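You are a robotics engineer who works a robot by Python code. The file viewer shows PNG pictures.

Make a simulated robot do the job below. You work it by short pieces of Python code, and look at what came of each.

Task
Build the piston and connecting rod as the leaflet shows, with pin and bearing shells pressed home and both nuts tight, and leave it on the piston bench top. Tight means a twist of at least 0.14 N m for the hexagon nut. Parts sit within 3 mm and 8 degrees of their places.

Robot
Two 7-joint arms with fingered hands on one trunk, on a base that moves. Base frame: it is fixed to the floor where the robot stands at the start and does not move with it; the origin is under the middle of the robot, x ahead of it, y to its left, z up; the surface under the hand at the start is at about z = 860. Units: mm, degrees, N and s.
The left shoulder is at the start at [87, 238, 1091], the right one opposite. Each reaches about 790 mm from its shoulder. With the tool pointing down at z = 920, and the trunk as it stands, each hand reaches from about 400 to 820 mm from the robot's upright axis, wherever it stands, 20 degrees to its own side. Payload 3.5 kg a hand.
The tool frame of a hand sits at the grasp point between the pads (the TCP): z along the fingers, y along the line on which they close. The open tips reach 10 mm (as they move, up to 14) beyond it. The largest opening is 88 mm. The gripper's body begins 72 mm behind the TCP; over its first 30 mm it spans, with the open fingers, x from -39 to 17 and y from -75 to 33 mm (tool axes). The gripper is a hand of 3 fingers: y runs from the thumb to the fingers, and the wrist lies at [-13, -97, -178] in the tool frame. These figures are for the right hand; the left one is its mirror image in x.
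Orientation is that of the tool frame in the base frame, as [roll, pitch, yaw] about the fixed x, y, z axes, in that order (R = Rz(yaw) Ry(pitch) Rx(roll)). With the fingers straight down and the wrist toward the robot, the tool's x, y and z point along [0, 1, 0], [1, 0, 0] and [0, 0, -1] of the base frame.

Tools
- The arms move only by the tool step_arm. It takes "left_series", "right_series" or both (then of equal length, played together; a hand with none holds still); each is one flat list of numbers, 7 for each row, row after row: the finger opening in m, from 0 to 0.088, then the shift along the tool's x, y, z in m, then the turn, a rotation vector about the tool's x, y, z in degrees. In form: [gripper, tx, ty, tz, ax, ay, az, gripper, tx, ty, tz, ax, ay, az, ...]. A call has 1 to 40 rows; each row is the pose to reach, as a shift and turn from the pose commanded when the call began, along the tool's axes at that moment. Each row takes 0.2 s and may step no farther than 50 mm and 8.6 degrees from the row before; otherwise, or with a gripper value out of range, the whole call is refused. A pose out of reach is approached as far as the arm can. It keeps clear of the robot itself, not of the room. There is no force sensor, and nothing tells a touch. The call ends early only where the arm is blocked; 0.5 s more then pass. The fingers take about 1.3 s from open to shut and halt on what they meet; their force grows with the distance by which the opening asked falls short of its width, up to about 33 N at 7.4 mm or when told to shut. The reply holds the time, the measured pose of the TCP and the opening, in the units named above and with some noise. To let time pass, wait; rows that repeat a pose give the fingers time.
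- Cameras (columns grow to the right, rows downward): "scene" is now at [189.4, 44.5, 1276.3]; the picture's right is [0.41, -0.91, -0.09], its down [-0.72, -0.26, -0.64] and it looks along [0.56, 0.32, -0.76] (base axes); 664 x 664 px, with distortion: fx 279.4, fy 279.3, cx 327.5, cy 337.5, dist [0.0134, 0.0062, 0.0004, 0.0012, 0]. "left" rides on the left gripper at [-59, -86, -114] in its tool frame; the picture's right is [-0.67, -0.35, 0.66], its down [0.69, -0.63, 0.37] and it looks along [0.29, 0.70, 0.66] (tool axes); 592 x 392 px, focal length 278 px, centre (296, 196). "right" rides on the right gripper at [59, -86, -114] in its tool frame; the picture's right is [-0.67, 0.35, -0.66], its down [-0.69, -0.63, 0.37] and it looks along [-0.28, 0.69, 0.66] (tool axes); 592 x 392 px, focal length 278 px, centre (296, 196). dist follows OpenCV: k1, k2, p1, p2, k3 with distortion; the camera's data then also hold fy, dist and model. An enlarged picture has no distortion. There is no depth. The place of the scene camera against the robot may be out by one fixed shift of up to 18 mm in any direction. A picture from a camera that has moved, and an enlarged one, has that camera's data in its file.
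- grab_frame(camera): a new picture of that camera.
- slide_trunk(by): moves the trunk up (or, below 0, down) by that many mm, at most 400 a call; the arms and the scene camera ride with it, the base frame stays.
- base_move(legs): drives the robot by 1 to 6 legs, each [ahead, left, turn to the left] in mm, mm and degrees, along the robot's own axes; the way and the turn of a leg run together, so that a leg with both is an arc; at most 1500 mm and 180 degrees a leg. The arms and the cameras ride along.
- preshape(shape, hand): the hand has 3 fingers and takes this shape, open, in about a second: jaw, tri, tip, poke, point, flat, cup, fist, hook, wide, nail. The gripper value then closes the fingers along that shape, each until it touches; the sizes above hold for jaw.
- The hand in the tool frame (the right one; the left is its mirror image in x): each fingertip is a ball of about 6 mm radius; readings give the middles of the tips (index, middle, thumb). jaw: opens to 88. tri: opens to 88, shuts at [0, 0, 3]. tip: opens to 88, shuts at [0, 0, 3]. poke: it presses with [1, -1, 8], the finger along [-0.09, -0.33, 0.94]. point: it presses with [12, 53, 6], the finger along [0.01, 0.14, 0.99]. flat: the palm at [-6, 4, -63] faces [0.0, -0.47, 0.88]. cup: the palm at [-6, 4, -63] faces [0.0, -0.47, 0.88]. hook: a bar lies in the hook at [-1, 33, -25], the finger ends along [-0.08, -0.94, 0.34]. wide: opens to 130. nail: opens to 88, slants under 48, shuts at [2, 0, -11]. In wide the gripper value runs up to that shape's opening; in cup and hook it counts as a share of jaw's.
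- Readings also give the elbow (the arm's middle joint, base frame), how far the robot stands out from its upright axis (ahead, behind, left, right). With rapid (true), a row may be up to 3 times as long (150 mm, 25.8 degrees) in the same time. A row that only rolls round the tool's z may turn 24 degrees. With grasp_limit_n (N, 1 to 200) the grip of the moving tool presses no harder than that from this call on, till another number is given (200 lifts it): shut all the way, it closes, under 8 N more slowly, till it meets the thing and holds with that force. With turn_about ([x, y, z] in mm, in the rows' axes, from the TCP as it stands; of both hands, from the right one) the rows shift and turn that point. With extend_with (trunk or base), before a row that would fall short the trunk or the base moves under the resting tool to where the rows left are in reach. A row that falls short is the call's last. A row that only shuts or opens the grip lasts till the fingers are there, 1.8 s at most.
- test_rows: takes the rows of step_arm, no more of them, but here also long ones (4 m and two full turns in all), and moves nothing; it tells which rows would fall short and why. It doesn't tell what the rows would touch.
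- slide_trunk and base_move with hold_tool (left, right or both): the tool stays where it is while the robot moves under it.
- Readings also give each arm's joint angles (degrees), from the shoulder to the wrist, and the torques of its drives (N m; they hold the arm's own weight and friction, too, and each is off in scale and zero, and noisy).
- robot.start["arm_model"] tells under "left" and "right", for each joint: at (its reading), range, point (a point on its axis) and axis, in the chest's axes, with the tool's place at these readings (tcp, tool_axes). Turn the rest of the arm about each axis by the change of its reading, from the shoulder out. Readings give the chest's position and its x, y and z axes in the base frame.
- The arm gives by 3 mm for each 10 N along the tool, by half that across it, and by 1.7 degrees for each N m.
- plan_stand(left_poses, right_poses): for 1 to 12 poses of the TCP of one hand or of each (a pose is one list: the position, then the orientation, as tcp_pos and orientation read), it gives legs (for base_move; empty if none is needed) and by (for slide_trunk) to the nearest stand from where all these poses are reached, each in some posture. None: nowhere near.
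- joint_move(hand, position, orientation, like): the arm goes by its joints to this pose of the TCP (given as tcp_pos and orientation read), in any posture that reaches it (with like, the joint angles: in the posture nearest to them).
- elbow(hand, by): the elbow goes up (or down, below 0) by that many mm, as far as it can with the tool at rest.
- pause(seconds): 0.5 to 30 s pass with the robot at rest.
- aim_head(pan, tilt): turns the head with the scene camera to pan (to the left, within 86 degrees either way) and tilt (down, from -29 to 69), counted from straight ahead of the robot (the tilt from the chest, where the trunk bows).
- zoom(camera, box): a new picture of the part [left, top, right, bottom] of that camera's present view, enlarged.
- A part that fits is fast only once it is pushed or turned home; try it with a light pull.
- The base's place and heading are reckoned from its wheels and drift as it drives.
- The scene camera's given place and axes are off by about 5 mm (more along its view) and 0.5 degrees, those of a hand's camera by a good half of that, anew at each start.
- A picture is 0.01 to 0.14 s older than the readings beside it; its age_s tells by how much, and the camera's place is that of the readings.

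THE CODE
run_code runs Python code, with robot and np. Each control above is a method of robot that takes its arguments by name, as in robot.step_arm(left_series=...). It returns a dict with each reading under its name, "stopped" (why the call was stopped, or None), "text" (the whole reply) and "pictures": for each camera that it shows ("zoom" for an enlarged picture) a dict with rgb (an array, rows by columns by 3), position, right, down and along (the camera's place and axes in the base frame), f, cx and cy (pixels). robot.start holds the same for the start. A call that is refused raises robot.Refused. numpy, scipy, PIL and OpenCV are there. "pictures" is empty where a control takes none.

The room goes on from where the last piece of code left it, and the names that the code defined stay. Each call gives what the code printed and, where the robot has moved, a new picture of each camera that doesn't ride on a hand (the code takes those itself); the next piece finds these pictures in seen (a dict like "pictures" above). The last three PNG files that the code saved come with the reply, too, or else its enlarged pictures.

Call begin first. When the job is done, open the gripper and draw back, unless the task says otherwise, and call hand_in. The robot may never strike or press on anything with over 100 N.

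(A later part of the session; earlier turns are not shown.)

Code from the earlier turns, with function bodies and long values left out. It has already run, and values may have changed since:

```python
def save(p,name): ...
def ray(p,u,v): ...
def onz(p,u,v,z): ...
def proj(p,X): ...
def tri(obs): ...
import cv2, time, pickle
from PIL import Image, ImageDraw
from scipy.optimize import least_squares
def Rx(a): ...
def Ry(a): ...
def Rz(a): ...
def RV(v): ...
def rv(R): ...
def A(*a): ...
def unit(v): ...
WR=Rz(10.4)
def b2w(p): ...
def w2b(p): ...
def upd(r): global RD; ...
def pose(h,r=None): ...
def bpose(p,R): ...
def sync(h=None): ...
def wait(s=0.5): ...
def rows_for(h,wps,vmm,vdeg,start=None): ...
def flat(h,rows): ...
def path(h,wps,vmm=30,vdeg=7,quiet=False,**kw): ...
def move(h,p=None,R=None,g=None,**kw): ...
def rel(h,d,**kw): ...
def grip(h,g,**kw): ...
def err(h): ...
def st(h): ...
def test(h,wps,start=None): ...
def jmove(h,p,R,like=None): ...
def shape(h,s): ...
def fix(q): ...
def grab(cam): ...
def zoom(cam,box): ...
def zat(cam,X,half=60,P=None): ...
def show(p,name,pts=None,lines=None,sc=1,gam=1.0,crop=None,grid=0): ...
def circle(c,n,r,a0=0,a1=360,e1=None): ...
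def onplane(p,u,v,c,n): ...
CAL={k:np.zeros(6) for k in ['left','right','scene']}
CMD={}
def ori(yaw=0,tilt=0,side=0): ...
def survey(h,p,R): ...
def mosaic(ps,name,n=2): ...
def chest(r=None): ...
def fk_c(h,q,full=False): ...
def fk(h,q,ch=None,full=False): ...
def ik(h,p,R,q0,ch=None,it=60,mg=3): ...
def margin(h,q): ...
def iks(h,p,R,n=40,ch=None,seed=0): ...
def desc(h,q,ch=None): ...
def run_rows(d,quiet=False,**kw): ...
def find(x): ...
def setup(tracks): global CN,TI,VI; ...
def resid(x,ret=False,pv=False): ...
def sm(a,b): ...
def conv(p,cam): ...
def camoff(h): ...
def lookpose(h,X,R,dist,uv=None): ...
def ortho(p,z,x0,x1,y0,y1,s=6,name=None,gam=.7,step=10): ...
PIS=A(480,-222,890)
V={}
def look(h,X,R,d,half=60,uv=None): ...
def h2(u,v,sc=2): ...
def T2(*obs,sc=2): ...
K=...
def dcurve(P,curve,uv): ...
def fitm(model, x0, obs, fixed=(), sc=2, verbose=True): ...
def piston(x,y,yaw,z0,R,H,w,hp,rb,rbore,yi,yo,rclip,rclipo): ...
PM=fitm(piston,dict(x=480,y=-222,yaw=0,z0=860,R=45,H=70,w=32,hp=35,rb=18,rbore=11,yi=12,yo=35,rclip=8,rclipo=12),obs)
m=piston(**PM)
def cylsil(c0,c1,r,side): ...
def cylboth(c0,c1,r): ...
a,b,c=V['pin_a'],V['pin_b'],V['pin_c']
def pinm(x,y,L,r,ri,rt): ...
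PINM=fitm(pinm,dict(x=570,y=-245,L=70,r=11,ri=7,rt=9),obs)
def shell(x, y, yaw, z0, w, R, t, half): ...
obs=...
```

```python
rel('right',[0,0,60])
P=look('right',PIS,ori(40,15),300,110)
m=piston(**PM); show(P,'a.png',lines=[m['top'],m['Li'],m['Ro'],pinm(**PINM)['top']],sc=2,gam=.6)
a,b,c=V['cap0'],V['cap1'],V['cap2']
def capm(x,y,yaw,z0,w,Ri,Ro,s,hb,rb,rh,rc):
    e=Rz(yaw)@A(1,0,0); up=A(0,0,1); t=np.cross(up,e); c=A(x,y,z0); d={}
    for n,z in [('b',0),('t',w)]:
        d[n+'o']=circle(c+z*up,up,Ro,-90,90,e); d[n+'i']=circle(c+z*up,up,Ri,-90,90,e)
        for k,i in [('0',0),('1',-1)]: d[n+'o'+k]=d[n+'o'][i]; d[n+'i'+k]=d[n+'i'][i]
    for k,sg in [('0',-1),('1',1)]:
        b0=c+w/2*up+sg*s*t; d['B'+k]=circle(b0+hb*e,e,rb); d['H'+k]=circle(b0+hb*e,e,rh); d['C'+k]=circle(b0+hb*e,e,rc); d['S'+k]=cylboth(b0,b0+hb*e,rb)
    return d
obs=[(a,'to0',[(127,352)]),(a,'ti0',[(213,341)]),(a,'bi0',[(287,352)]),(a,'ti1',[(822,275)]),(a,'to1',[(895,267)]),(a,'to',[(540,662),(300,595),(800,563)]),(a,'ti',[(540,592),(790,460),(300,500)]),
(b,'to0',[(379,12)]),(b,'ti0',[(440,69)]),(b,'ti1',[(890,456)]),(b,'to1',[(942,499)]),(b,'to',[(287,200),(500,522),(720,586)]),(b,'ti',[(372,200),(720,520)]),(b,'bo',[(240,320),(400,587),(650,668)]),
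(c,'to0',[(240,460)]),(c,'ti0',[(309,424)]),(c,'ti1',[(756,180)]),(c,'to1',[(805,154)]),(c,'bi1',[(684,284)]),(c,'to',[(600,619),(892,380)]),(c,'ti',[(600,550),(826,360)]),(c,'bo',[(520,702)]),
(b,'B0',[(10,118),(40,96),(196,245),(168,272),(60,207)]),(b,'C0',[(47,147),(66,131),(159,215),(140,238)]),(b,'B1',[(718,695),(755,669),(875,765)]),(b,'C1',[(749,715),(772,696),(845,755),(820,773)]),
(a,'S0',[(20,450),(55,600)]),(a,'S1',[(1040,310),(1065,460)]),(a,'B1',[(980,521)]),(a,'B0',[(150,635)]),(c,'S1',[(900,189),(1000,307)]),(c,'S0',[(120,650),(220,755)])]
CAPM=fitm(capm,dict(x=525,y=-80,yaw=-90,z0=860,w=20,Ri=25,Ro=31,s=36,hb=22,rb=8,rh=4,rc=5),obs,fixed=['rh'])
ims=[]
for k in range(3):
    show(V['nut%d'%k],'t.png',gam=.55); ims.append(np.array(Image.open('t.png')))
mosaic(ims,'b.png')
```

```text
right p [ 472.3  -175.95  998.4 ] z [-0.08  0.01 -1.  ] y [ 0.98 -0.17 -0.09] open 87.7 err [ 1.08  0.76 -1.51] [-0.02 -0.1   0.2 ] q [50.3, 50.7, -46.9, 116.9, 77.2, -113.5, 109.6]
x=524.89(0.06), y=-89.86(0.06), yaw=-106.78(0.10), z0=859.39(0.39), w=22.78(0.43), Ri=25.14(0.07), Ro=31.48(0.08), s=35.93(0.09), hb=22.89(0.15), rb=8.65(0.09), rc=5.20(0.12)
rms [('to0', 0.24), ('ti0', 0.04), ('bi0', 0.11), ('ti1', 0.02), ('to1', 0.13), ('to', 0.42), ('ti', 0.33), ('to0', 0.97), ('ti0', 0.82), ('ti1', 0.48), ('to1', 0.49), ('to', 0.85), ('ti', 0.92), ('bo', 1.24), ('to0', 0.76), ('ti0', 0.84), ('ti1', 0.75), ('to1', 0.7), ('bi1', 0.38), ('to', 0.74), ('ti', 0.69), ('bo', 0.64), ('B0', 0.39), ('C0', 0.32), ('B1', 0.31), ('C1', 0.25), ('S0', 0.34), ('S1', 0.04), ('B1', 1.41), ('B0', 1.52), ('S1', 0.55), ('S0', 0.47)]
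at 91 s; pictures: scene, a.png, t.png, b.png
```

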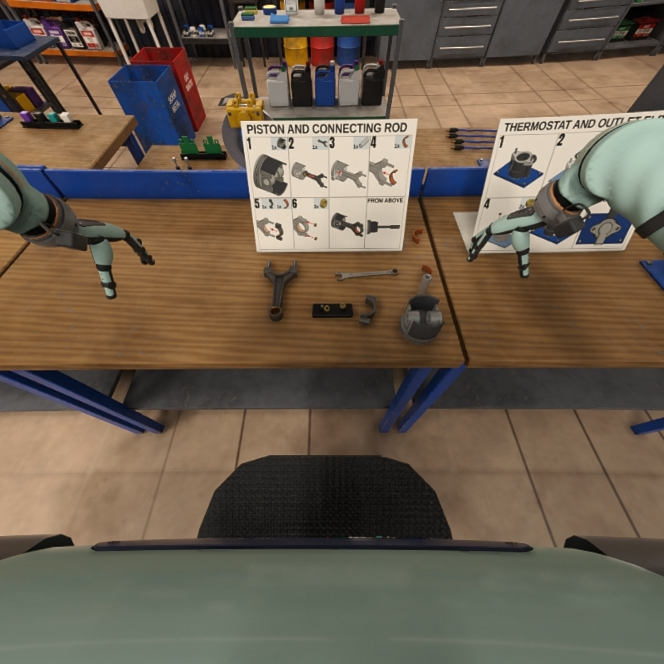

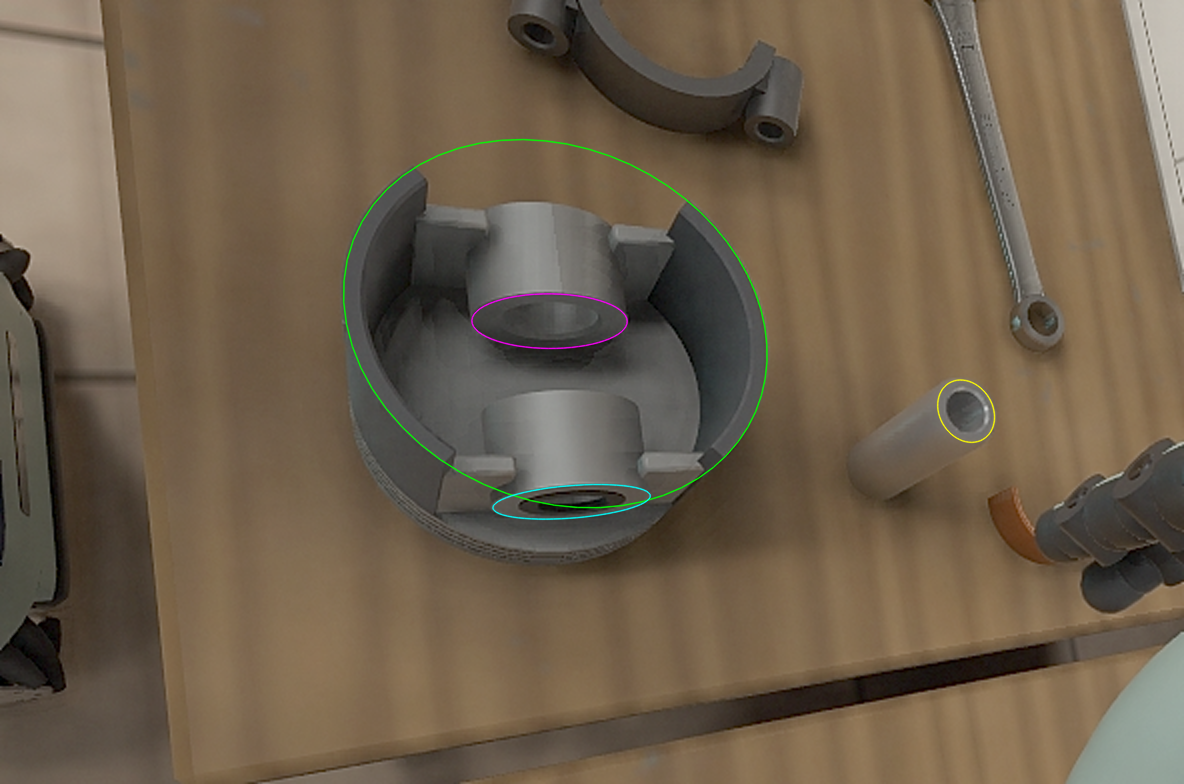

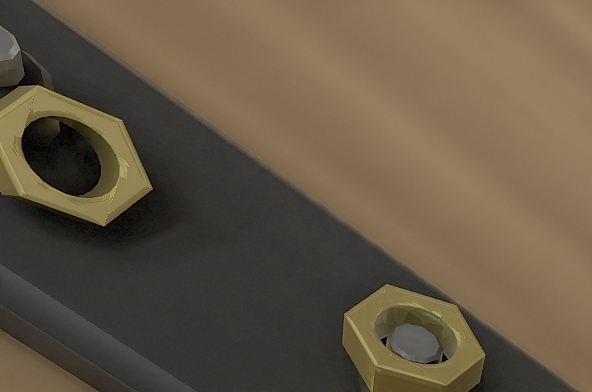

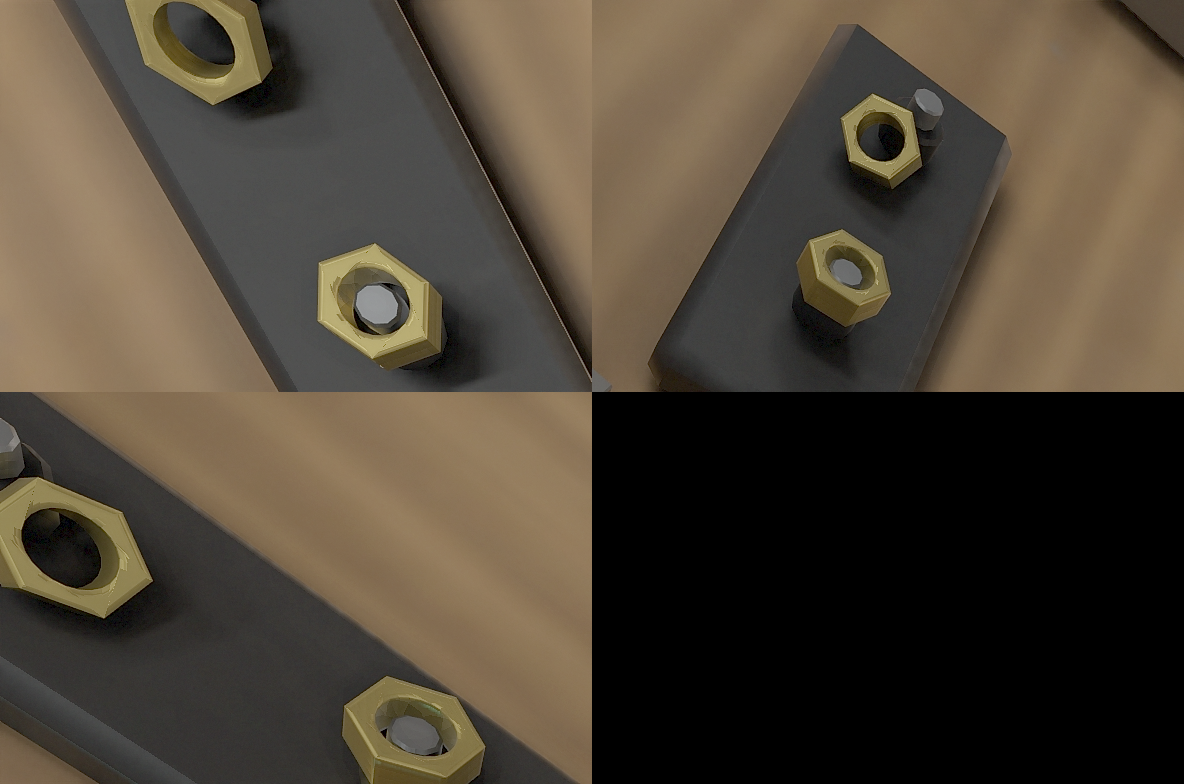

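```python
def handsph(h,g=88):
    o=g/2+6
    S=[(5,o,2,8),(-9,o,3,8),(0,-o,1,8),(5,o+3,-15,10),(-10,o+3,-15,10),(0,-o,-18,10),(7,max(o,40),-38,12),(-12,max(o,40),-38,12),(0,-max(o*.9,30),-40,14),(5,35,-60,14),(-14,35,-60,14),(-3,-40,-62,18)]
    for y in (-55,-20,12):
        for x in (-22,0): S.append((x,y,-90,20))
    for t in (0,30,60,90): S.append((-13,-97+.6*t,-178+.8*t,48))
    S+= [(65,-100,-130,32),(35,-80,-135,22)]
    S=np.array(S,float)
    if h=='left': S[:,0]*=-1
    return S
OBS={'piston':('cyl',470,-218,45,932),'pin':('cyl',573.4,-241,11,928),'sh1':('cyl',642,-262,26,878),'cap':('cyl',525,-98,45,883),'holder':('box',505,548,-62,42,885),'rod':('box',495,715,75,180,885),'span':('box',635,680,-200,-10,870),'sh2':('cyl',810,-268,26,878)}
def clear(h,p,R,g=88,skip=()):
    S=handsph(h,g); X=p+S[:,:3]@R.T; r=S[:,3]; d={'table':(np.hypot(np.maximum(380-X[:,0],0),np.maximum(X[:,2]-860,0))-r).min()}
    for k,o in OBS.items():
        if k in skip: continue
        if o[0]=='cyl': dh=np.maximum(np.hypot(X[:,0]-o[1],X[:,1]-o[2])-o[3],0)
        else: dh=np.hypot(np.maximum(np.maximum(o[1]-X[:,0],X[:,0]-o[2]),0),np.maximum(np.maximum(o[3]-X[:,1],X[:,1]-o[4]),0))
        d[k]=(np.hypot(dh,np.maximum(X[:,2]-o[-1],0))-r).min()
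    for k,(y0,y1) in {'leaf':(-215,205),'leaf2':(-820,-395)}.items():
        z=np.clip(X[:,2],860,1140); dx=np.maximum((735+(z-860)*.41-X[:,0])*.925,0)
        d[k]=(np.sqrt(dx**2+np.maximum(np.maximum(y0-X[:,1],X[:,1]-y1),0)**2+(X[:,2]-z)**2)-r).min()
    if 'table' in skip: d.pop('table')
    k=min(d,key=d.get); return round(float(d[k]),1),k
def pclear(h,wps,skip=()): return min(clear(h,p,R,g,skip) for p,R,g in rows_for(h,wps,10,4))
def reach(h,wps): return test(h,wps).startswith('every row')
def nutcen(Z,X):
    im=np.asarray(Z['rgb']).astype(float); gm=(im[...,1]-im[...,2])/(im.sum(2)+15); ratio=im[...,1]/(im[...,0]+1)
    m=((cv2.GaussianBlur(gm,(0,0),1)>.11)&(cv2.GaussianBlur(ratio,(0,0),1)>.73)).astype(np.uint8)
    m=cv2.morphologyEx(m,cv2.MORPH_OPEN,np.ones((3,3)))
    n,lab,stt,cen=cv2.connectedComponentsWithStats(m); u=proj(Z,X)[0]; s=Z['f']/np.linalg.norm(X-Z['position'])
    ids=[i for i in range(1,n) if stt[i,4]>8*s*s and np.linalg.norm(cen[i]-u)<7*s]
    if not ids: return None,None
    hull=cv2.convexHull(np.argwhere(np.isin(lab,ids))[:,::-1].astype(np.int32)); mo=cv2.moments(hull)
    return A(mo['m10']/mo['m00'],mo['m01']/mo['m00']),hull
Zs=[V['nut%d'%k] for k in range(3)]
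NA=tri([(Zs[0],378,305),(Zs[1],252,275),(Zs[2],413,340)]); print(NA); NA=NA[0]
NB=tri([(Zs[0],200,40),(Zs[1],290,140),(Zs[2],70,155)]); print(NB); NB=NB[0]
CV={'left':[],'right':[]}
def calrun(h,N,seed):
    rs=np.random.RandomState(seed); sg=1 if h=='right' else -1; cand=[]
    while len(cand)<N:
        R=ori(sg*rs.uniform(-30,95),rs.uniform(-20,45),rs.uniform(-20,20)); uv=(rs.uniform(90,260),rs.uniform(70,290))
        if uv[0]>200 and uv[1]>250: continue
        if h=='left': uv=(592-uv[0],uv[1])
        p=lookpose(h,(NA+NB)/2,R,rs.uniform(170,260),uv)
        if clear(h,p,R)[0]<25: continue
        q,ok=ik(h,p,R,[60,50,-55,100,90,-95,70],mg=12)
        if ok and fk(h,q,None,True)[2][3][2]>1020: cand.append((p,R))
    while cand:
        cand.sort(key=lambda c:np.linalg.norm(rv(c[1]@CMD[h][1].T))); p,R=cand.pop(0); w=[(p,R,None)]
        if pclear(h,w)[0]<20: w=[(CMD[h][0]+[0,0,50],None,None),(p+[0,0,50],R,None),(p,R,None)]
        if pclear(h,w)[0]<20 or not reach(h,w): print('skip'); continue
        path(h,w,quiet=True); wait(.8); P=grab(h)
        CV[h].append((P,zat(h,NA,33,P),zat(h,NB,33,P)))
calrun('right',20,1); print(len(CV['right']))
def calshow(h,name):
    ims=[]
    for P,Za,Zb in CV[h]:
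        for Z,X in ((Za,NA),(Zb,NB)):
            im=np.asarray(Z['rgb']).astype(np.uint8).copy(); c,hull=nutcen(Z,X)
            if c is not None: cv2.polylines(im,[hull],True,(0,255,0),1)
            ims.append(cv2.resize(im[96:296,196:396],(150,150),interpolation=cv2.INTER_AREA))
    mosaic(ims,name,8)
calshow('right','a.png')
```

```text
(array([522.89, -38.75, 883.82]), [np.float64(0.32), np.float64(0.45), np.float64(0.28)])
(array([518.92,  -0.75, 880.13]), [np.float64(0.38), np.float64(0.73), np.float64(0.51)])
20
at 138 s; pictures: scene, a.png
```

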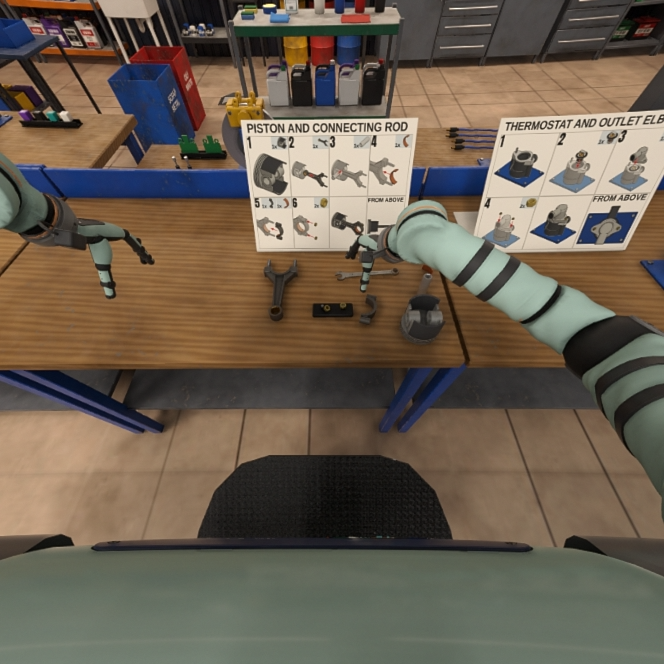

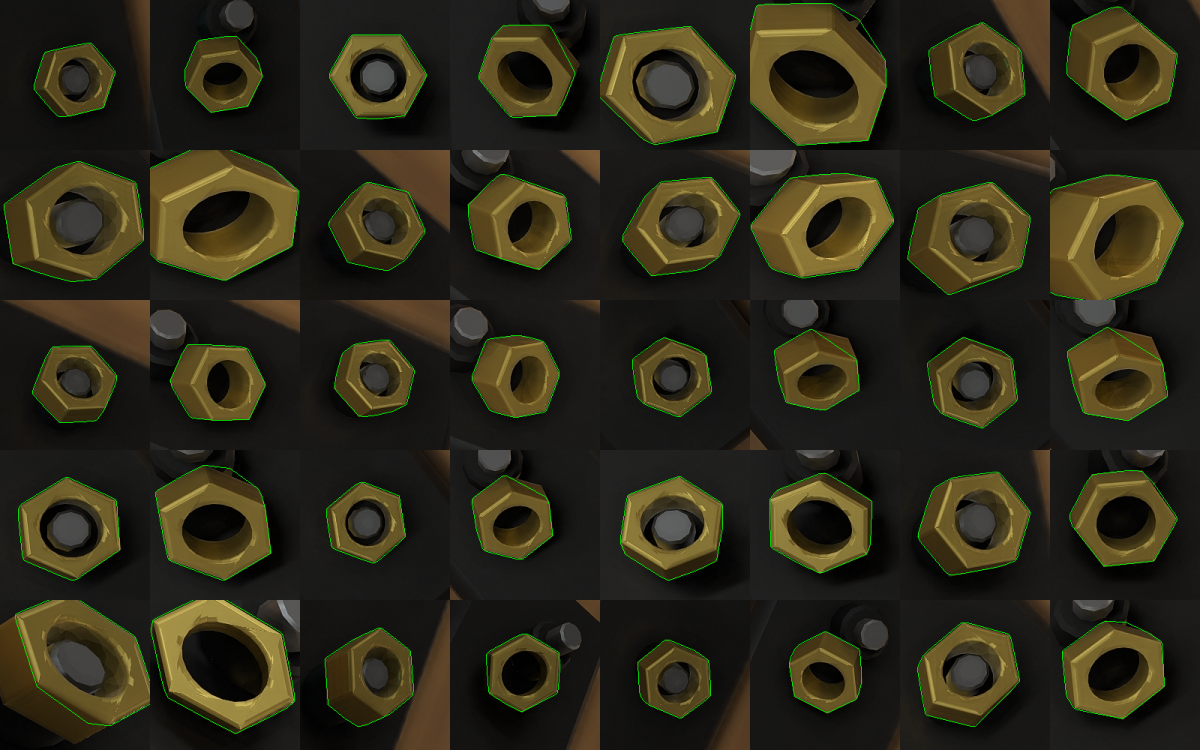

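```python
PARK={'right':(A(450,-340,1060),ori(10,10)),'left':(A(450,340,1060),ori(-10,10))}
def park(h):
    w=[(A(*CMD[h][0][:2],max(CMD[h][0][2],1030)),None,None),(*PARK[h],None)]; print(pclear(h,w)); path(h,w)
park('right')
move('left',A(500,100,1030),ori(-20,10))
calrun('left',20,2); print(len(CV['left']))
def nutcen(Z,X):
    im=np.asarray(Z['rgb']).astype(float); gm=(im[...,1]-im[...,2])/(im.sum(2)+15); ratio=im[...,1]/(im[...,0]+1)
    m=((cv2.GaussianBlur(gm,(0,0),1)>.085)).astype(np.uint8)
    u=proj(Z,X)[0]; s=Z['f']/np.linalg.norm(X-Z['position'])
    m=cv2.morphologyEx(m,cv2.MORPH_OPEN,np.ones((3,3)))
    n,lab,stt,cen=cv2.connectedComponentsWithStats(m)
    ids=[i for i in range(1,n) if 8*s*s<stt[i,4]<400*s*s and np.linalg.norm(cen[i]-u)<7*s]
    if not ids: return None,None
    hull=cv2.convexHull(np.argwhere(np.isin(lab,ids))[:,::-1].astype(np.int32)); mo=cv2.moments(hull)
    return A(mo['m10']/mo['m00'],mo['m01']/mo['m00']),hull
calshow('left','a.png'); calshow('right','b.png')
ob=[]
for h in ['left','right']:
    for P,Za,Zb in CV[h]:
        for k,(Z,X) in enumerate(((Za,NA),(Zb,NB))):
            c,_=nutcen(Z,X)
            if c is not None: ob.append((h,Z,k,c))
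def rs2(y):
    o=[]
    for h,Z,k,c in ob:
        cc=y[:6] if h=='left' else y[6:12]; X=y[12+3*k:15+3*k]
        C=Z['C0']+Z['M0']@cc[:3]; M_=Z['M0']@RV(cc[3:]); d=M_.T@(X-C)
        o.append((d[:2]/d[2]-(c-[Z['cx'],Z['cy']])/Z['f'])*d[2])
    y0=np.r_[CAL['left'],CAL['right']]
    return np.r_[np.ravel(o),(y[:12]-y0)/np.tile([1,1,1,.12,.12,.12],2)*.3]
y0=np.r_[CAL['left'],CAL['right'],NA,NB]
s=least_squares(rs2,y0,loss='soft_l1',f_scale=.3); print(y0.reshape(3,6)); print(s.x.reshape(3,6)); print(np.sqrt(np.diag(np.linalg.inv(s.jac.T@s.jac))).reshape(3,6)*.3)
e=s.fun[:-12].reshape(-1,2); print(np.round(np.linalg.norm(e,axis=1),1), np.median(np.linalg.norm(rs2(np.r_[y0[:12],s.x[12:]])[:-12].reshape(-1,2),axis=1)),np.median(np.linalg.norm(e,axis=1)))
```

```text
(83.4, 'holder')
right p [ 449.5  -341.15 1059.1 ] z [-0.17 -0.03 -0.98] y [ 0.97  0.17 -0.17] open 87.7 err [-0.5  -1.15 -0.9 ] [-0.  -0.  -0.1] q [39.1, 81.8, -30.6, 113.1, 99.4, -84.5, 54.5]
left p [ 498.32   98.26 1029.5 ] z [-0.16  0.06 -0.98] y [ 0.92 -0.34 -0.18] open 87.5 err [-1.68 -1.74 -0.5 ] [ 0.03  0.09 -0.3 ] q [66.1, 45.2, -55.0, 103.5, 87.3, -96.6, 76.1]
20
[[ -3.97   1.49   1.5    0.21   0.11   0.18]
 [  1.11  -1.6   -4.48  -0.24   0.01   0.22]
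 [522.89 -38.75 883.82 518.92  -0.75 880.13]]
[[ -3.5    1.58   2.56   0.18   0.11   0.13]
 [  1.61  -1.85  -4.67  -0.15  -0.02  -0.02]
 [522.51 -38.35 883.51 518.7    1.02 879.29]]
[[0.43 0.43 0.45 0.1  0.1  0.1 ]
 [0.47 0.55 0.35 0.12 0.1  0.11]
 [0.18 0.17 0.35 0.17 0.17 0.28]]
[0.4 0.5 1.6 1.8 0.9 0.7 0.5 0.4 1.2 1.3 0.6 0.7 0.5 0.4 0.3 1.  1.7 1.6 1.5 0.8 0.8 0.3 0.4 1.2 1.2 1.1 1.9 1.8 0.8 0.5 1.1 0.7 0.6 0.6 0.8 0.8 1.2 1.2 1.2 1.  0.8 0.8
 2.  1.1 1.3 0.8 1.1 0.5 0.3 0.3 0.3 0.7 0.6 0.4 0.5 1.6 1.6 0.2 0.3 0.8 0.6 0.9 1.  0.6 0.4 0.5 0.5 0.7 0.5] 0.849270880047699 0.7592886984475705
at 188 s; pictures: scene, a.png, b.png
```

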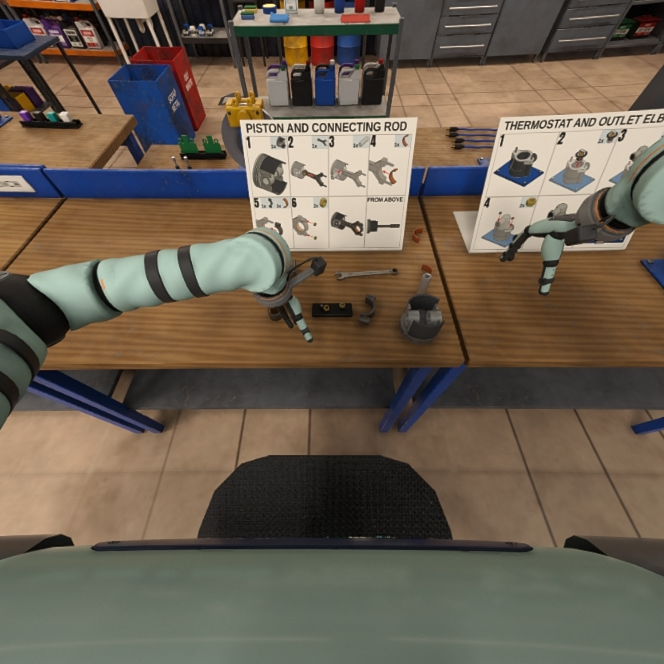

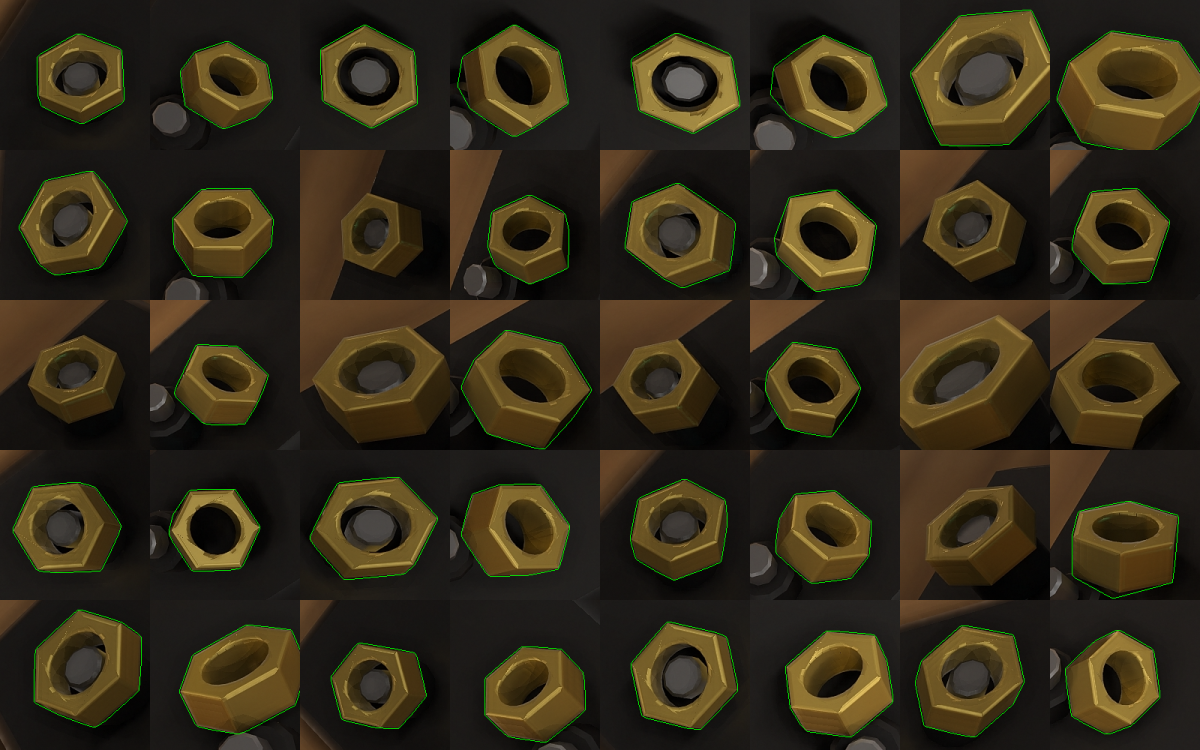

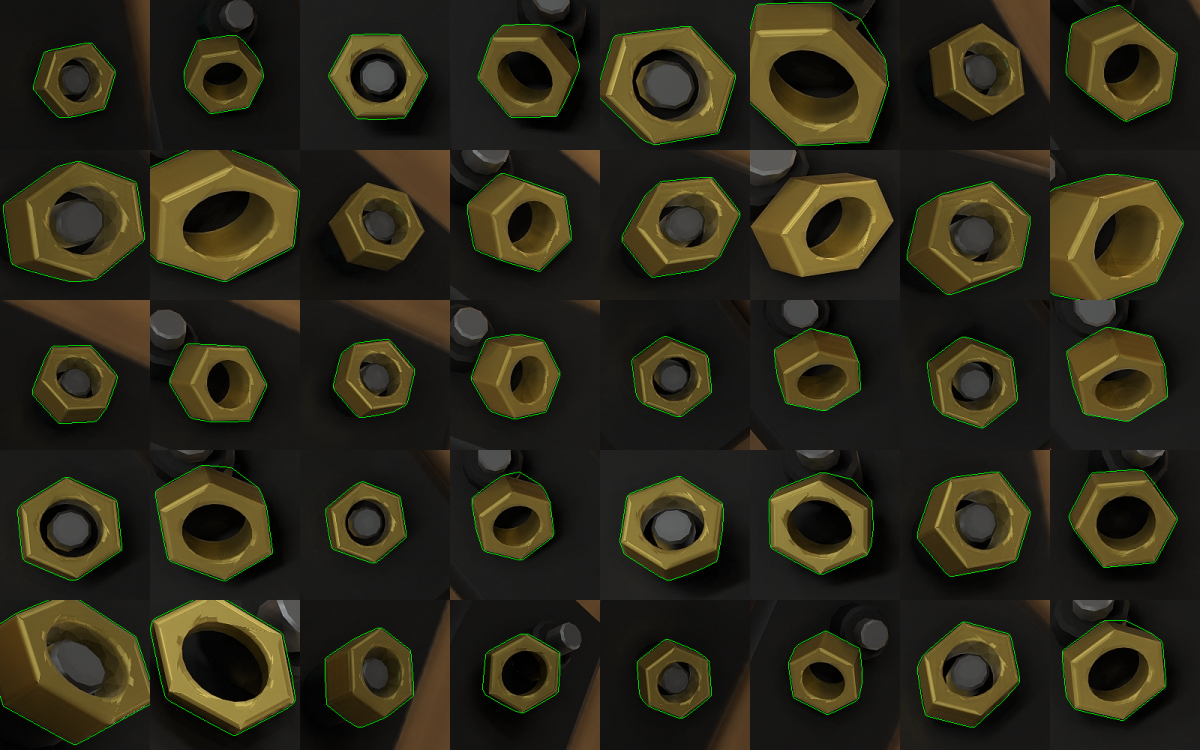

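```python
for i,c in enumerate(['left','right']): CAL[c]=s.x[6*i:6*i+6].copy()
NA=s.x[12:15].copy(); NB=s.x[15:18].copy()
CO={h:camoff(h) for h in ['left','right']}
h='left'; R=ori(-20,30); p0=lookpose(h,NA,R,200); w=[(CMD[h][0]+[0,0,30],None,None),(p0,R,None)]; print(pclear(h,w)); path(h,w)
def recam(Z,p,R):
    q=dict(Z); c,M=CO[Z['cam']]; q['position']=p+R@c; M=R@M; q['right'],q['down'],q['along']=M[:,0],M[:,1],M[:,2]; return q
rs=np.random.RandomState(0); out=[]
for i in range(16):
    d=rs.uniform(-1,1,3)*(0 if i<3 else 1.5 if i<10 else 20)
    move(h,p0+d,quiet=True); wait(.6); Z=zat(h,NA,33); c,_=nutcen(Z,NA)
    a_=onz(Z,*c,NA[2])-NA; b_=onz(recam(Z,*CMD[h]),*c,NA[2])-NA
    print(d,'by reading',a_[:2],'by cmd',b_[:2],'err',*err(h)); out.append(np.r_[a_[:2],b_[:2]])
out=np.array(out); print(out[:10].std(0),out[10:].std(0))
```

```text
(28.9, 'holder')
left p [545.42  36.34 941.2 ] z [-0.47  0.17 -0.86] y [ 0.81 -0.29 -0.5 ] open 87.8 err [-0.34 -0.22 -0.16] [0.26 0.12 0.1 ] q [73.7, 17.3, -59.4, 53.0, 94.9, -98.9, 57.0]
[0. 0. 0.] by reading [-0.07  0.98] by cmd [ 0.03 -0.04] err [0.22 1.71 0.04] [ 0.12 -0.26  0.3 ]
[ 0. -0.  0.] by reading [-0.06  0.88] by cmd [-0.01 -0.05] err [0.3  1.59 0.04] [ 0.12 -0.26  0.3 ]
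[-0.  0.  0.] by reading [-0.08  0.9 ] by cmd [-0.03 -0.02] err [0.3  1.59 0.04] [ 0.12 -0.26  0.3 ]
[-0.35  0.88  0.09] by reading [-0.12  0.9 ] by cmd [0.2  0.97] err [0.02 0.63 0.25] [ 0.12 -0.26  0.3 ]
[ 0.2   1.28 -1.29] by reading [0.38 1.26] by cmd [0.42 0.51] err [-0.22  0.27  0.93] [ 0.12 -0.26  0.3 ]
[-1.24 -1.44  1.  ] by reading [ 0.41 -1.01] by cmd [ 0.53 -0.18] err [ 0.34  0.91 -0.06] [ 0.15 -0.16  0.3 ]
[0.83 1.11 1.44] by reading [-0.72 -0.3 ] by cmd [0.23 0.52] err [-1.19 -0.31  1.  ] [ 0.25 -0.2   0.2 ]
[ 0.9  -0.12  0.84] by reading [-0.03 -0.41] by cmd [ 0.35 -0.44] err [ 0.16  0.86 -0.8 ] [ 0.15 -0.16  0.3 ]
[-1.15  0.42 -1.07] by reading [-0.18  0.39] by cmd [0.43 0.08] err [-0.17  0.15  0.91] [ 0.15 -0.16  0.3 ]
[ 1.33  0.07 -0.26] by reading [-0.12  0.68] by cmd [ 0.4  -0.01] err [-0.64 -0.17  0.49] [ 0.25 -0.2   0.1 ]
[-9.42 10.97 -1.75] by reading [0.88 0.92] by cmd [1.1  0.39] err [-1.13 -0.88  0.99] [ 0.25 -0.2   0.1 ]
[  2.74 -19.25   4.71] by reading [0.94 0.23] by cmd [0.8  0.54] err [-0.26  0.01  0.93] [ 0.34 -0.23  0.3 ]
[ 4.48  4.68 17.75] by reading [1.76 0.44] by cmd [ 1.09 -0.01] err [-1.74  0.84 -0.11] [ 0.25 -0.2   0.2 ]
[ 7.27 -5.62 -2.52] by reading [0.29 0.66] by cmd [0.74 0.86] err [-0.85 -0.42  0.46] [ 0.19 -0.07  0.3 ]
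[  7.91 -17.59   6.67] by reading [ 1.11 -0.34] by cmd [1.02 0.39] err [-0.96 -0.54 -0.53] [ 0.25 -0.2   0.1 ]
[  6.83 -11.58 -14.84] by reading [-0.14  0.78] by cmd [0.77 0.4 ] err [-0.29  0.64 -1.82] [ 0.25 -0.2   0.2 ]
[0.3  0.71 0.19 0.39] [0.6  0.42 0.15 0.26]
at 208 s; pictures: scene, 468_zoom.png, 472_zoom.png, 476_zoom.png
```

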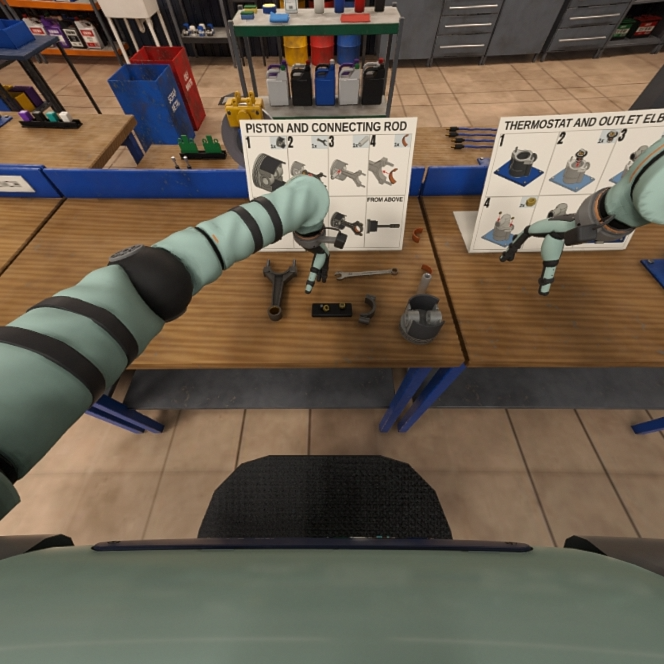

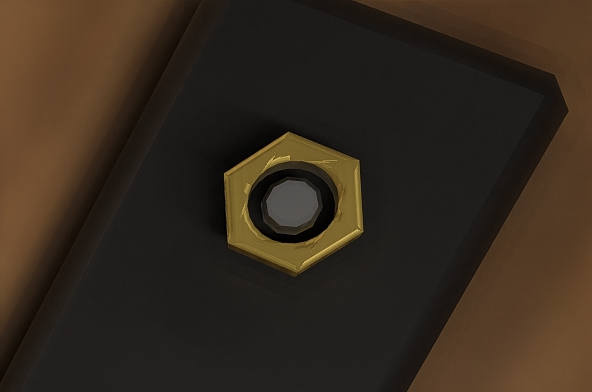

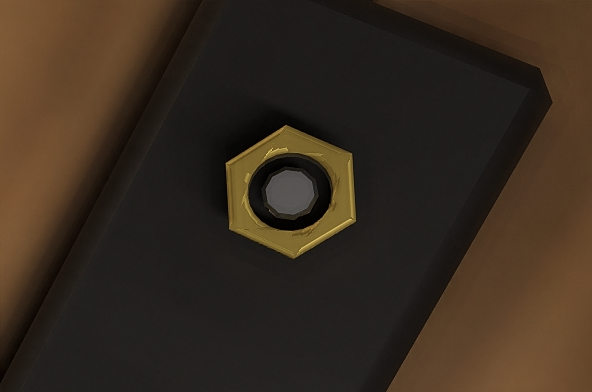

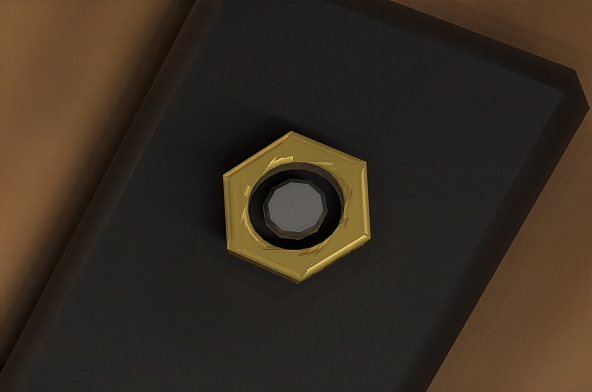

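```python
CMD['left']=(CMD['left'][0]+A(-.25,.33,.15),RV([.2,-.2,.25])@CMD['left'][1])
BLEND={'left':True,'right':True}
def best(h):
    p,R=pose(h); e=p-CMD[h][0]
    return (CMD[h][0]+.35*e if BLEND[h] and np.linalg.norm(e)<2.5 else p),R
def conv(p,cam):
    q=dict(p); q['cam']=cam; q['cx']=p['cx']-.5; q['cy']=p['cy']-.5
    C=b2w(p['position']); M=WR.T@np.array([p['right'],p['down'],p['along']],float).T
    u,_,vt=np.linalg.svd(M); M=u@vt
    if cam!='scene':
        pb,R=best(cam); C=C+pb-pose(cam)[0]; q['tool']=(pb,R); q['cmd']=CMD[cam]
    q['C0']=C; q['M0']=M
    return fix(q)
def go(h,p,R,g=None,mc=8,skip=(),up=50,quiet=False,**kw):
    p=np.array(p,float); R=CMD[h][1] if R is None else R
    for w in ([(p,R,g)],[(CMD[h][0]+[0,0,up],None,None),(p+[0,0,up],R,g),(p,R,g)],[(CMD[h][0]+[0,0,2*up],None,None),(p+[0,0,2*up],R,g),(p,R,g)]):
        c=pclear(h,w,skip)
        if c[0]>=mc: break
    else: raise RuntimeError('no clearance %s'%(c,))
    t=test(h,w)
    if not t.startswith('every row'): raise RuntimeError(t)
    return path(h,w,quiet=quiet,**kw)
def look(h,X,R,d,half=60,uv=None,**kw):
    p=lookpose(h,X,R,d,uv); go(h,p,R,quiet=True,**kw); wait(.6); return zat(h,X,half)
RODC=A(600,128,875)
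for k,(R,d) in enumerate([(ori(-45,35),270),(ori(-75,0),280),(ori(-5,10),280)]):
    V['rod%d'%k]=look('left',RODC,R,d,95); V['rodS%d'%k]=zat('left',A(515,128,875),35); V['rodB%d'%k]=zat('left',A(665,130,875),50)
    print(err('left'))
show(V['rod0'],'a.png',sc=2,gam=.55,grid=50)
def brite(P,gam=.55): return (255*(np.asarray(P['rgb'])/255.)**gam).astype(np.uint8)
mosaic([brite(V['rodS%d'%k]) for k in range(3)],'b.png'); mosaic([brite(V['rodB%d'%k]) for k in range(3)],'c.png')
```

```text
Traceback (most recent call last):
  File "code25", line 28, in <module>
    V['rod%d'%k]=look('left',RODC,R,d,95); V['rodS%d'%k]=zat('left',A(515,128,875),35); V['rodB%d'%k]=zat('left',A(665,130,875),50)
                 ~~~~^^^^^^^^^^^^^^^^^^^^
  File "code25", line 25, in look
    p=lookpose(h,X,R,d,uv); go(h,p,R,quiet=True,**kw); wait(.6); return zat(h,X,half)
                            ~~^^^^^^^^^^^^^^^^^^^^^^^
  File "code25", line 22, in go
    if not t.startswith('every row'): raise RuntimeError(t)
                                      ^^^^^^^^^^^^^^^^^^^^^
RuntimeError: left hand would fall short: row 1, 2 (row 1: the arm is stretched; short by 21.0 mm and 3.0 degrees; the last pose is in reach with the trunk moved by -200.0 mm; with extend_with the robot looks for a place from which the rows are in reach)
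left fingertips at the last pose, as now bent (base frame): [[628.0, 509.0, 972.0], [636.0, 520.0, 971.0], [565.0, 559.0, 1030.0]]
at 208 s; pictures: scene
```

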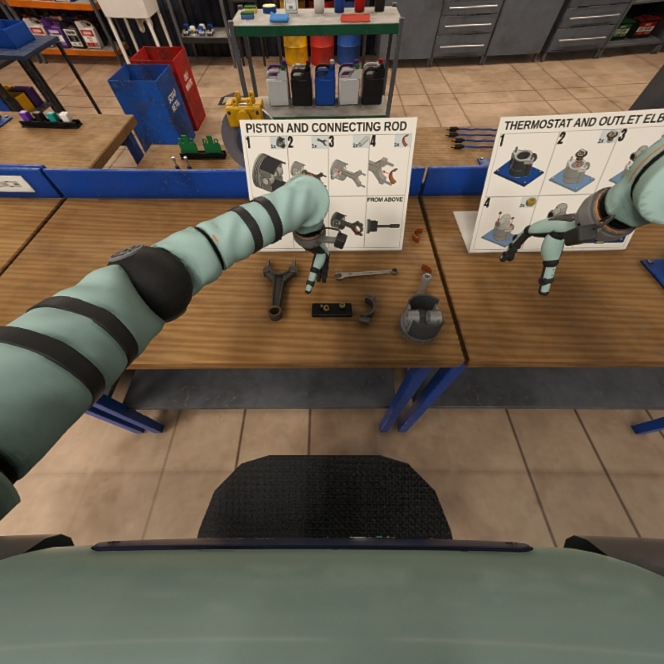

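```python
for k,(R,d) in enumerate([(ori(-20,22),270),(ori(-65,0),280),(ori(5,0),280)]):
    V['rod%d'%k]=look('left',RODC,R,d,95); V['rodS%d'%k]=zat('left',A(515,128,875),35); V['rodB%d'%k]=zat('left',A(665,130,875),50)
    print(err('left'))
show(V['rod0'],'a.png',sc=2,gam=.55,grid=50)
def brite(P,gam=.55): return (255*(np.asarray(P['rgb'])/255.)**gam).astype(np.uint8)
mosaic([brite(V['rodS%d'%k]) for k in range(3)],'b.png'); mosaic([brite(V['rodB%d'%k]) for k in range(3)],'c.png')
```

```text
(array([ 2.8 ,  1.16, -0.54]), array([-0.09,  0.03, -0.2 ]))
(array([-0.13, -1.35, -1.03]), array([ 0.05,  0.13, -0.3 ]))
(array([ 0.77, -0.07, -0.23]), array([ 0. , -0. , -0.3]))
at 218 s; pictures: scene, a.png, b.png, c.png
```

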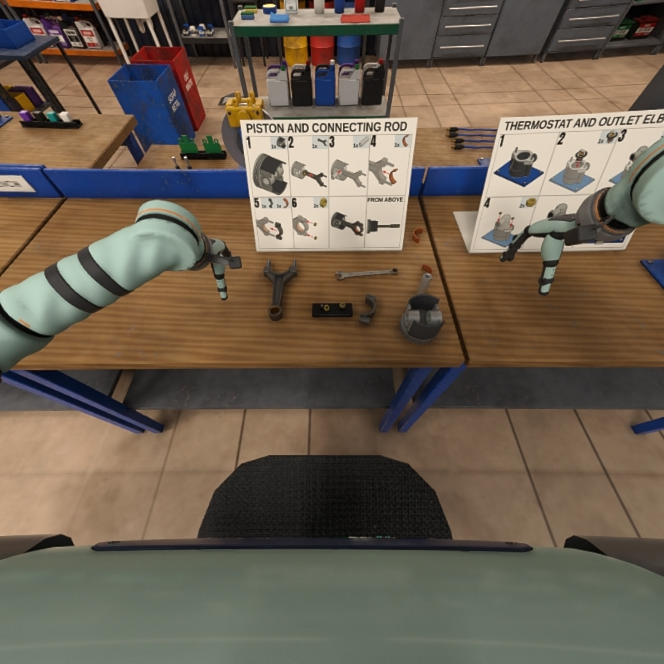

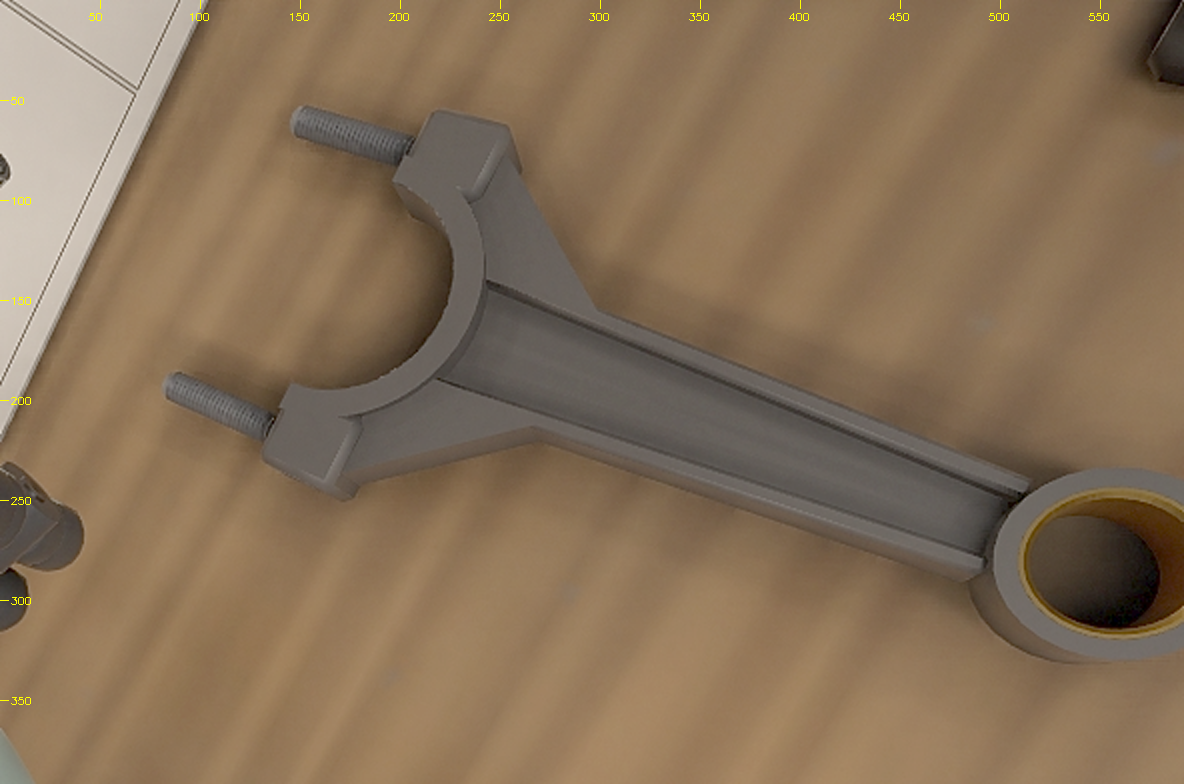

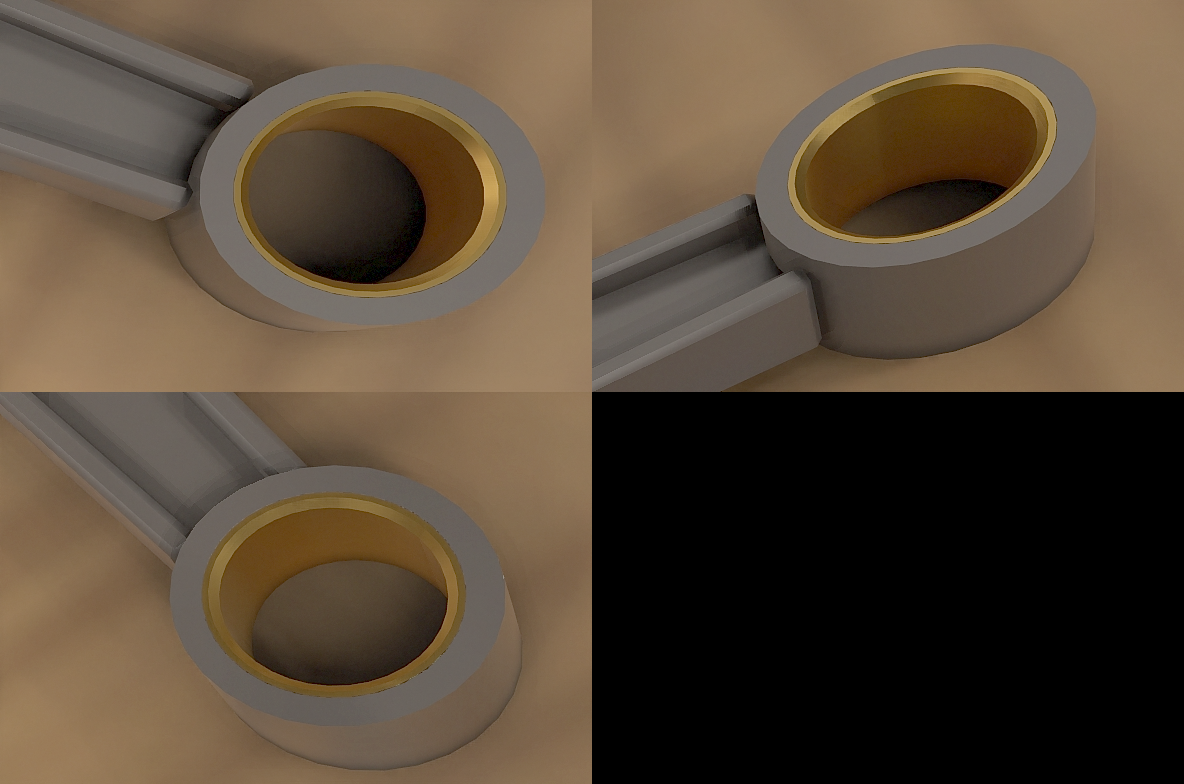

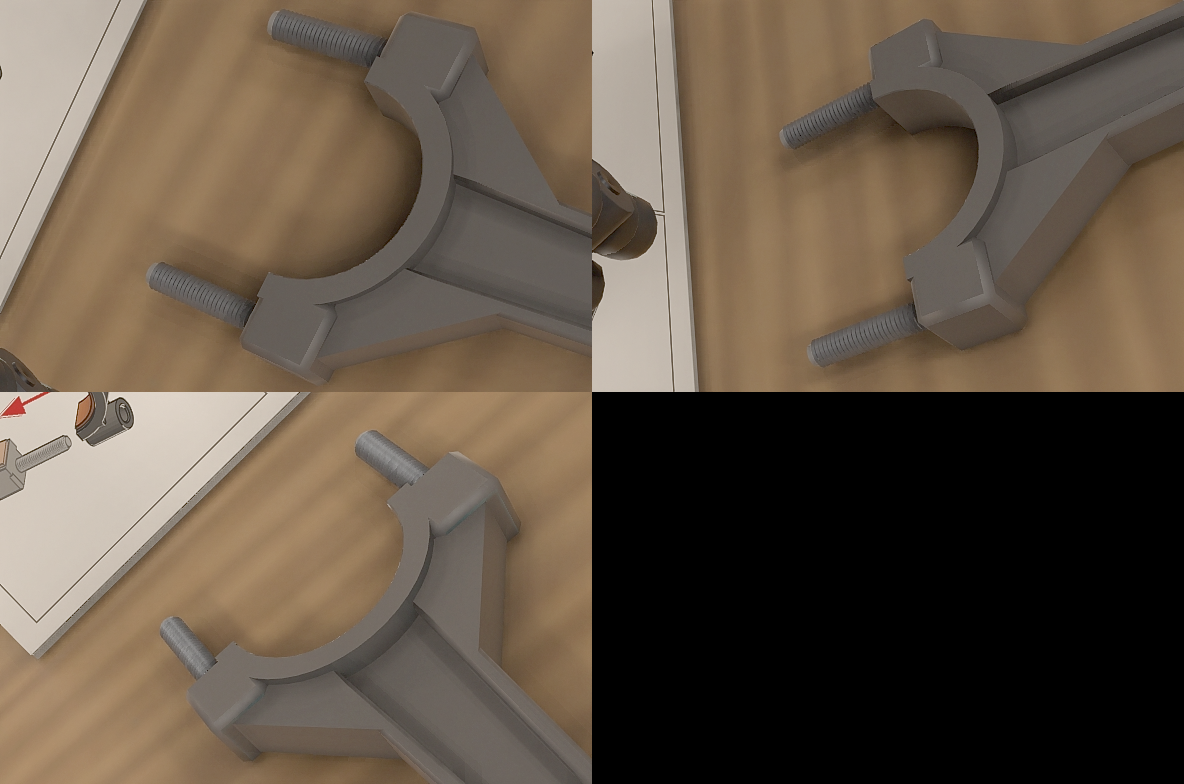

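```python
def sh(pts,k): return [(u-592*(k%2),v-392*(k//2)) for u,v in pts]
def rodm0(x,y,yaw,w,L,Rs,rb,rbi,Ri,s,ls,rs):
    e=Rz(yaw)@A(1,0,0); up=A(0,0,1); t=np.cross(up,e); c=A(x,y,860); B=c+L*e; d={}
    d['so']=circle(c+w*up,up,Rs); d['sob']=circle(c,up,Rs); d['sb']=circle(c+w*up,up,rb); d['sbi']=circle(c+1*up,up,rbi)
    d['bi']=circle(B+w*up,up,Ri,-90,90,-e); d['biL']=B+w*up+Ri*t; d['biR']=B+w*up-Ri*t
    for k,sg in (('L',1),('R',-1)):
        b0=B+w/2*up+sg*s*t; d['S'+k]=cylboth(b0,b0+ls*e,rs); d['T'+k]=b0+ls*e
    return d
S_=[V['rodS%d'%k] for k in range(3)]; B_=[V['rodB%d'%k] for k in range(3)]
obs=[(S_[0],'so',[(200,190),(375,64),(545,195),(375,324)]),(S_[0],'sb',[(233,192),(372,91),(507,192),(372,297)]),(S_[0],'sob',[(168,228),(300,330)]),(S_[0],'sbi',[(427,212),(330,129)]),
(S_[1],'so',sh([(756,200),(985,44),(1096,115),(870,267)],1)),(S_[1],'sb',sh([(788,185),(965,67),(1057,122),(875,244)],1)),(S_[1],'sob',sh([(890,359),(1050,303)],1)),(S_[1],'sbi',sh([(960,179)],1)),
(S_[2],'so',sh([(170,595),(338,465),(505,595),(340,726)],2)),(S_[2],'sb',sh([(202,595),(335,491),(466,595),(335,698)],2)),(S_[2],'sob',sh([(372,771),(521,655)],2)),(S_[2],'sbi',sh([(355,560),(252,635)],2)),
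(B_[0],'biR',[(364,81)]),(B_[0],'biL',[(269,272)]),(B_[0],'bi',[(422,160),(380,249)]),(B_[1],'biR',sh([(876,96)],1)),(B_[1],'biL',sh([(905,257)],1)),(B_[1],'bi',sh([(978,150)],1)),(B_[2],'biR',sh([(388,505)],2)),(B_[2],'biL',sh([(234,642)],2)),(B_[2],'bi',sh([(340,638)],2)),
(B_[0],'SR',[(330,23),(322,50)]),(B_[0],'SL',[(210,283),(198,310)]),(B_[1],'SR',sh([(825,104),(835,129)],1)),(B_[1],'SL',sh([(865,321),(873,348)],1)),(B_[2],'SR',sh([(405,453),(382,474)],2)),(B_[2],'SL',sh([(197,638),(178,654)],2)),
(B_[0],'TR',[(272,22)]),(B_[0],'TL',[(151,274)]),(B_[1],'TR',sh([(785,139)],1)),(B_[1],'TL',sh([(814,354)],1)),(B_[2],'TR',sh([(366,439)],2)),(B_[2],'TL',sh([(169,623)],2))]
RM=fitm(rodm0,dict(x=515,y=128,yaw=0,w=22,L=150,Rs=16,rb=13,rbi=11,Ri=25,s=36,ls=30,rs=4),obs,sc=1)
i0=ortho(V['rod0'],879,490,715,75,180,s=5); i1=ortho(V['rod1'],879,490,715,75,180,s=5)
mosaic([i0,i1],'a.png')
```

```text
x=511.24(0.05), y=126.22(0.06), yaw=-0.25(0.03), w=19.32(0.18), L=150.39(0.17), Rs=16.61(0.06), rb=13.14(0.06), rbi=11.14(0.16), Ri=25.25(0.14), s=36.26(0.09), ls=34.95(0.20), rs=3.57(0.11)
rms [('so', 1.8), ('sb', 1.81), ('sob', 1.33), ('sbi', 1.38), ('so', 0.37), ('sb', 0.37), ('sob', 2.29), ('sbi', 2.59), ('so', 0.22), ('sb', 0.19), ('sob', 0.61), ('sbi', 0.52), ('biR', 0.73), ('biL', 0.65), ('bi', 0.48), ('biR', 0.08), ('biL', 0.57), ('bi', 0.87), ('biR', 0.48), ('biL', 0.34), ('bi', 0.24), ('SR', 0.76), ('SL', 0.54), ('SR', 1.31), ('SL', 1.29), ('SR', 0.82), ('SL', 0.06), ('TR', 0.39), ('TL', 0.51), ('TR', 0.97), ('TL', 0.74), ('TR', 0.22), ('TL', 0.31)]
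at 218 s; pictures: a.png
```

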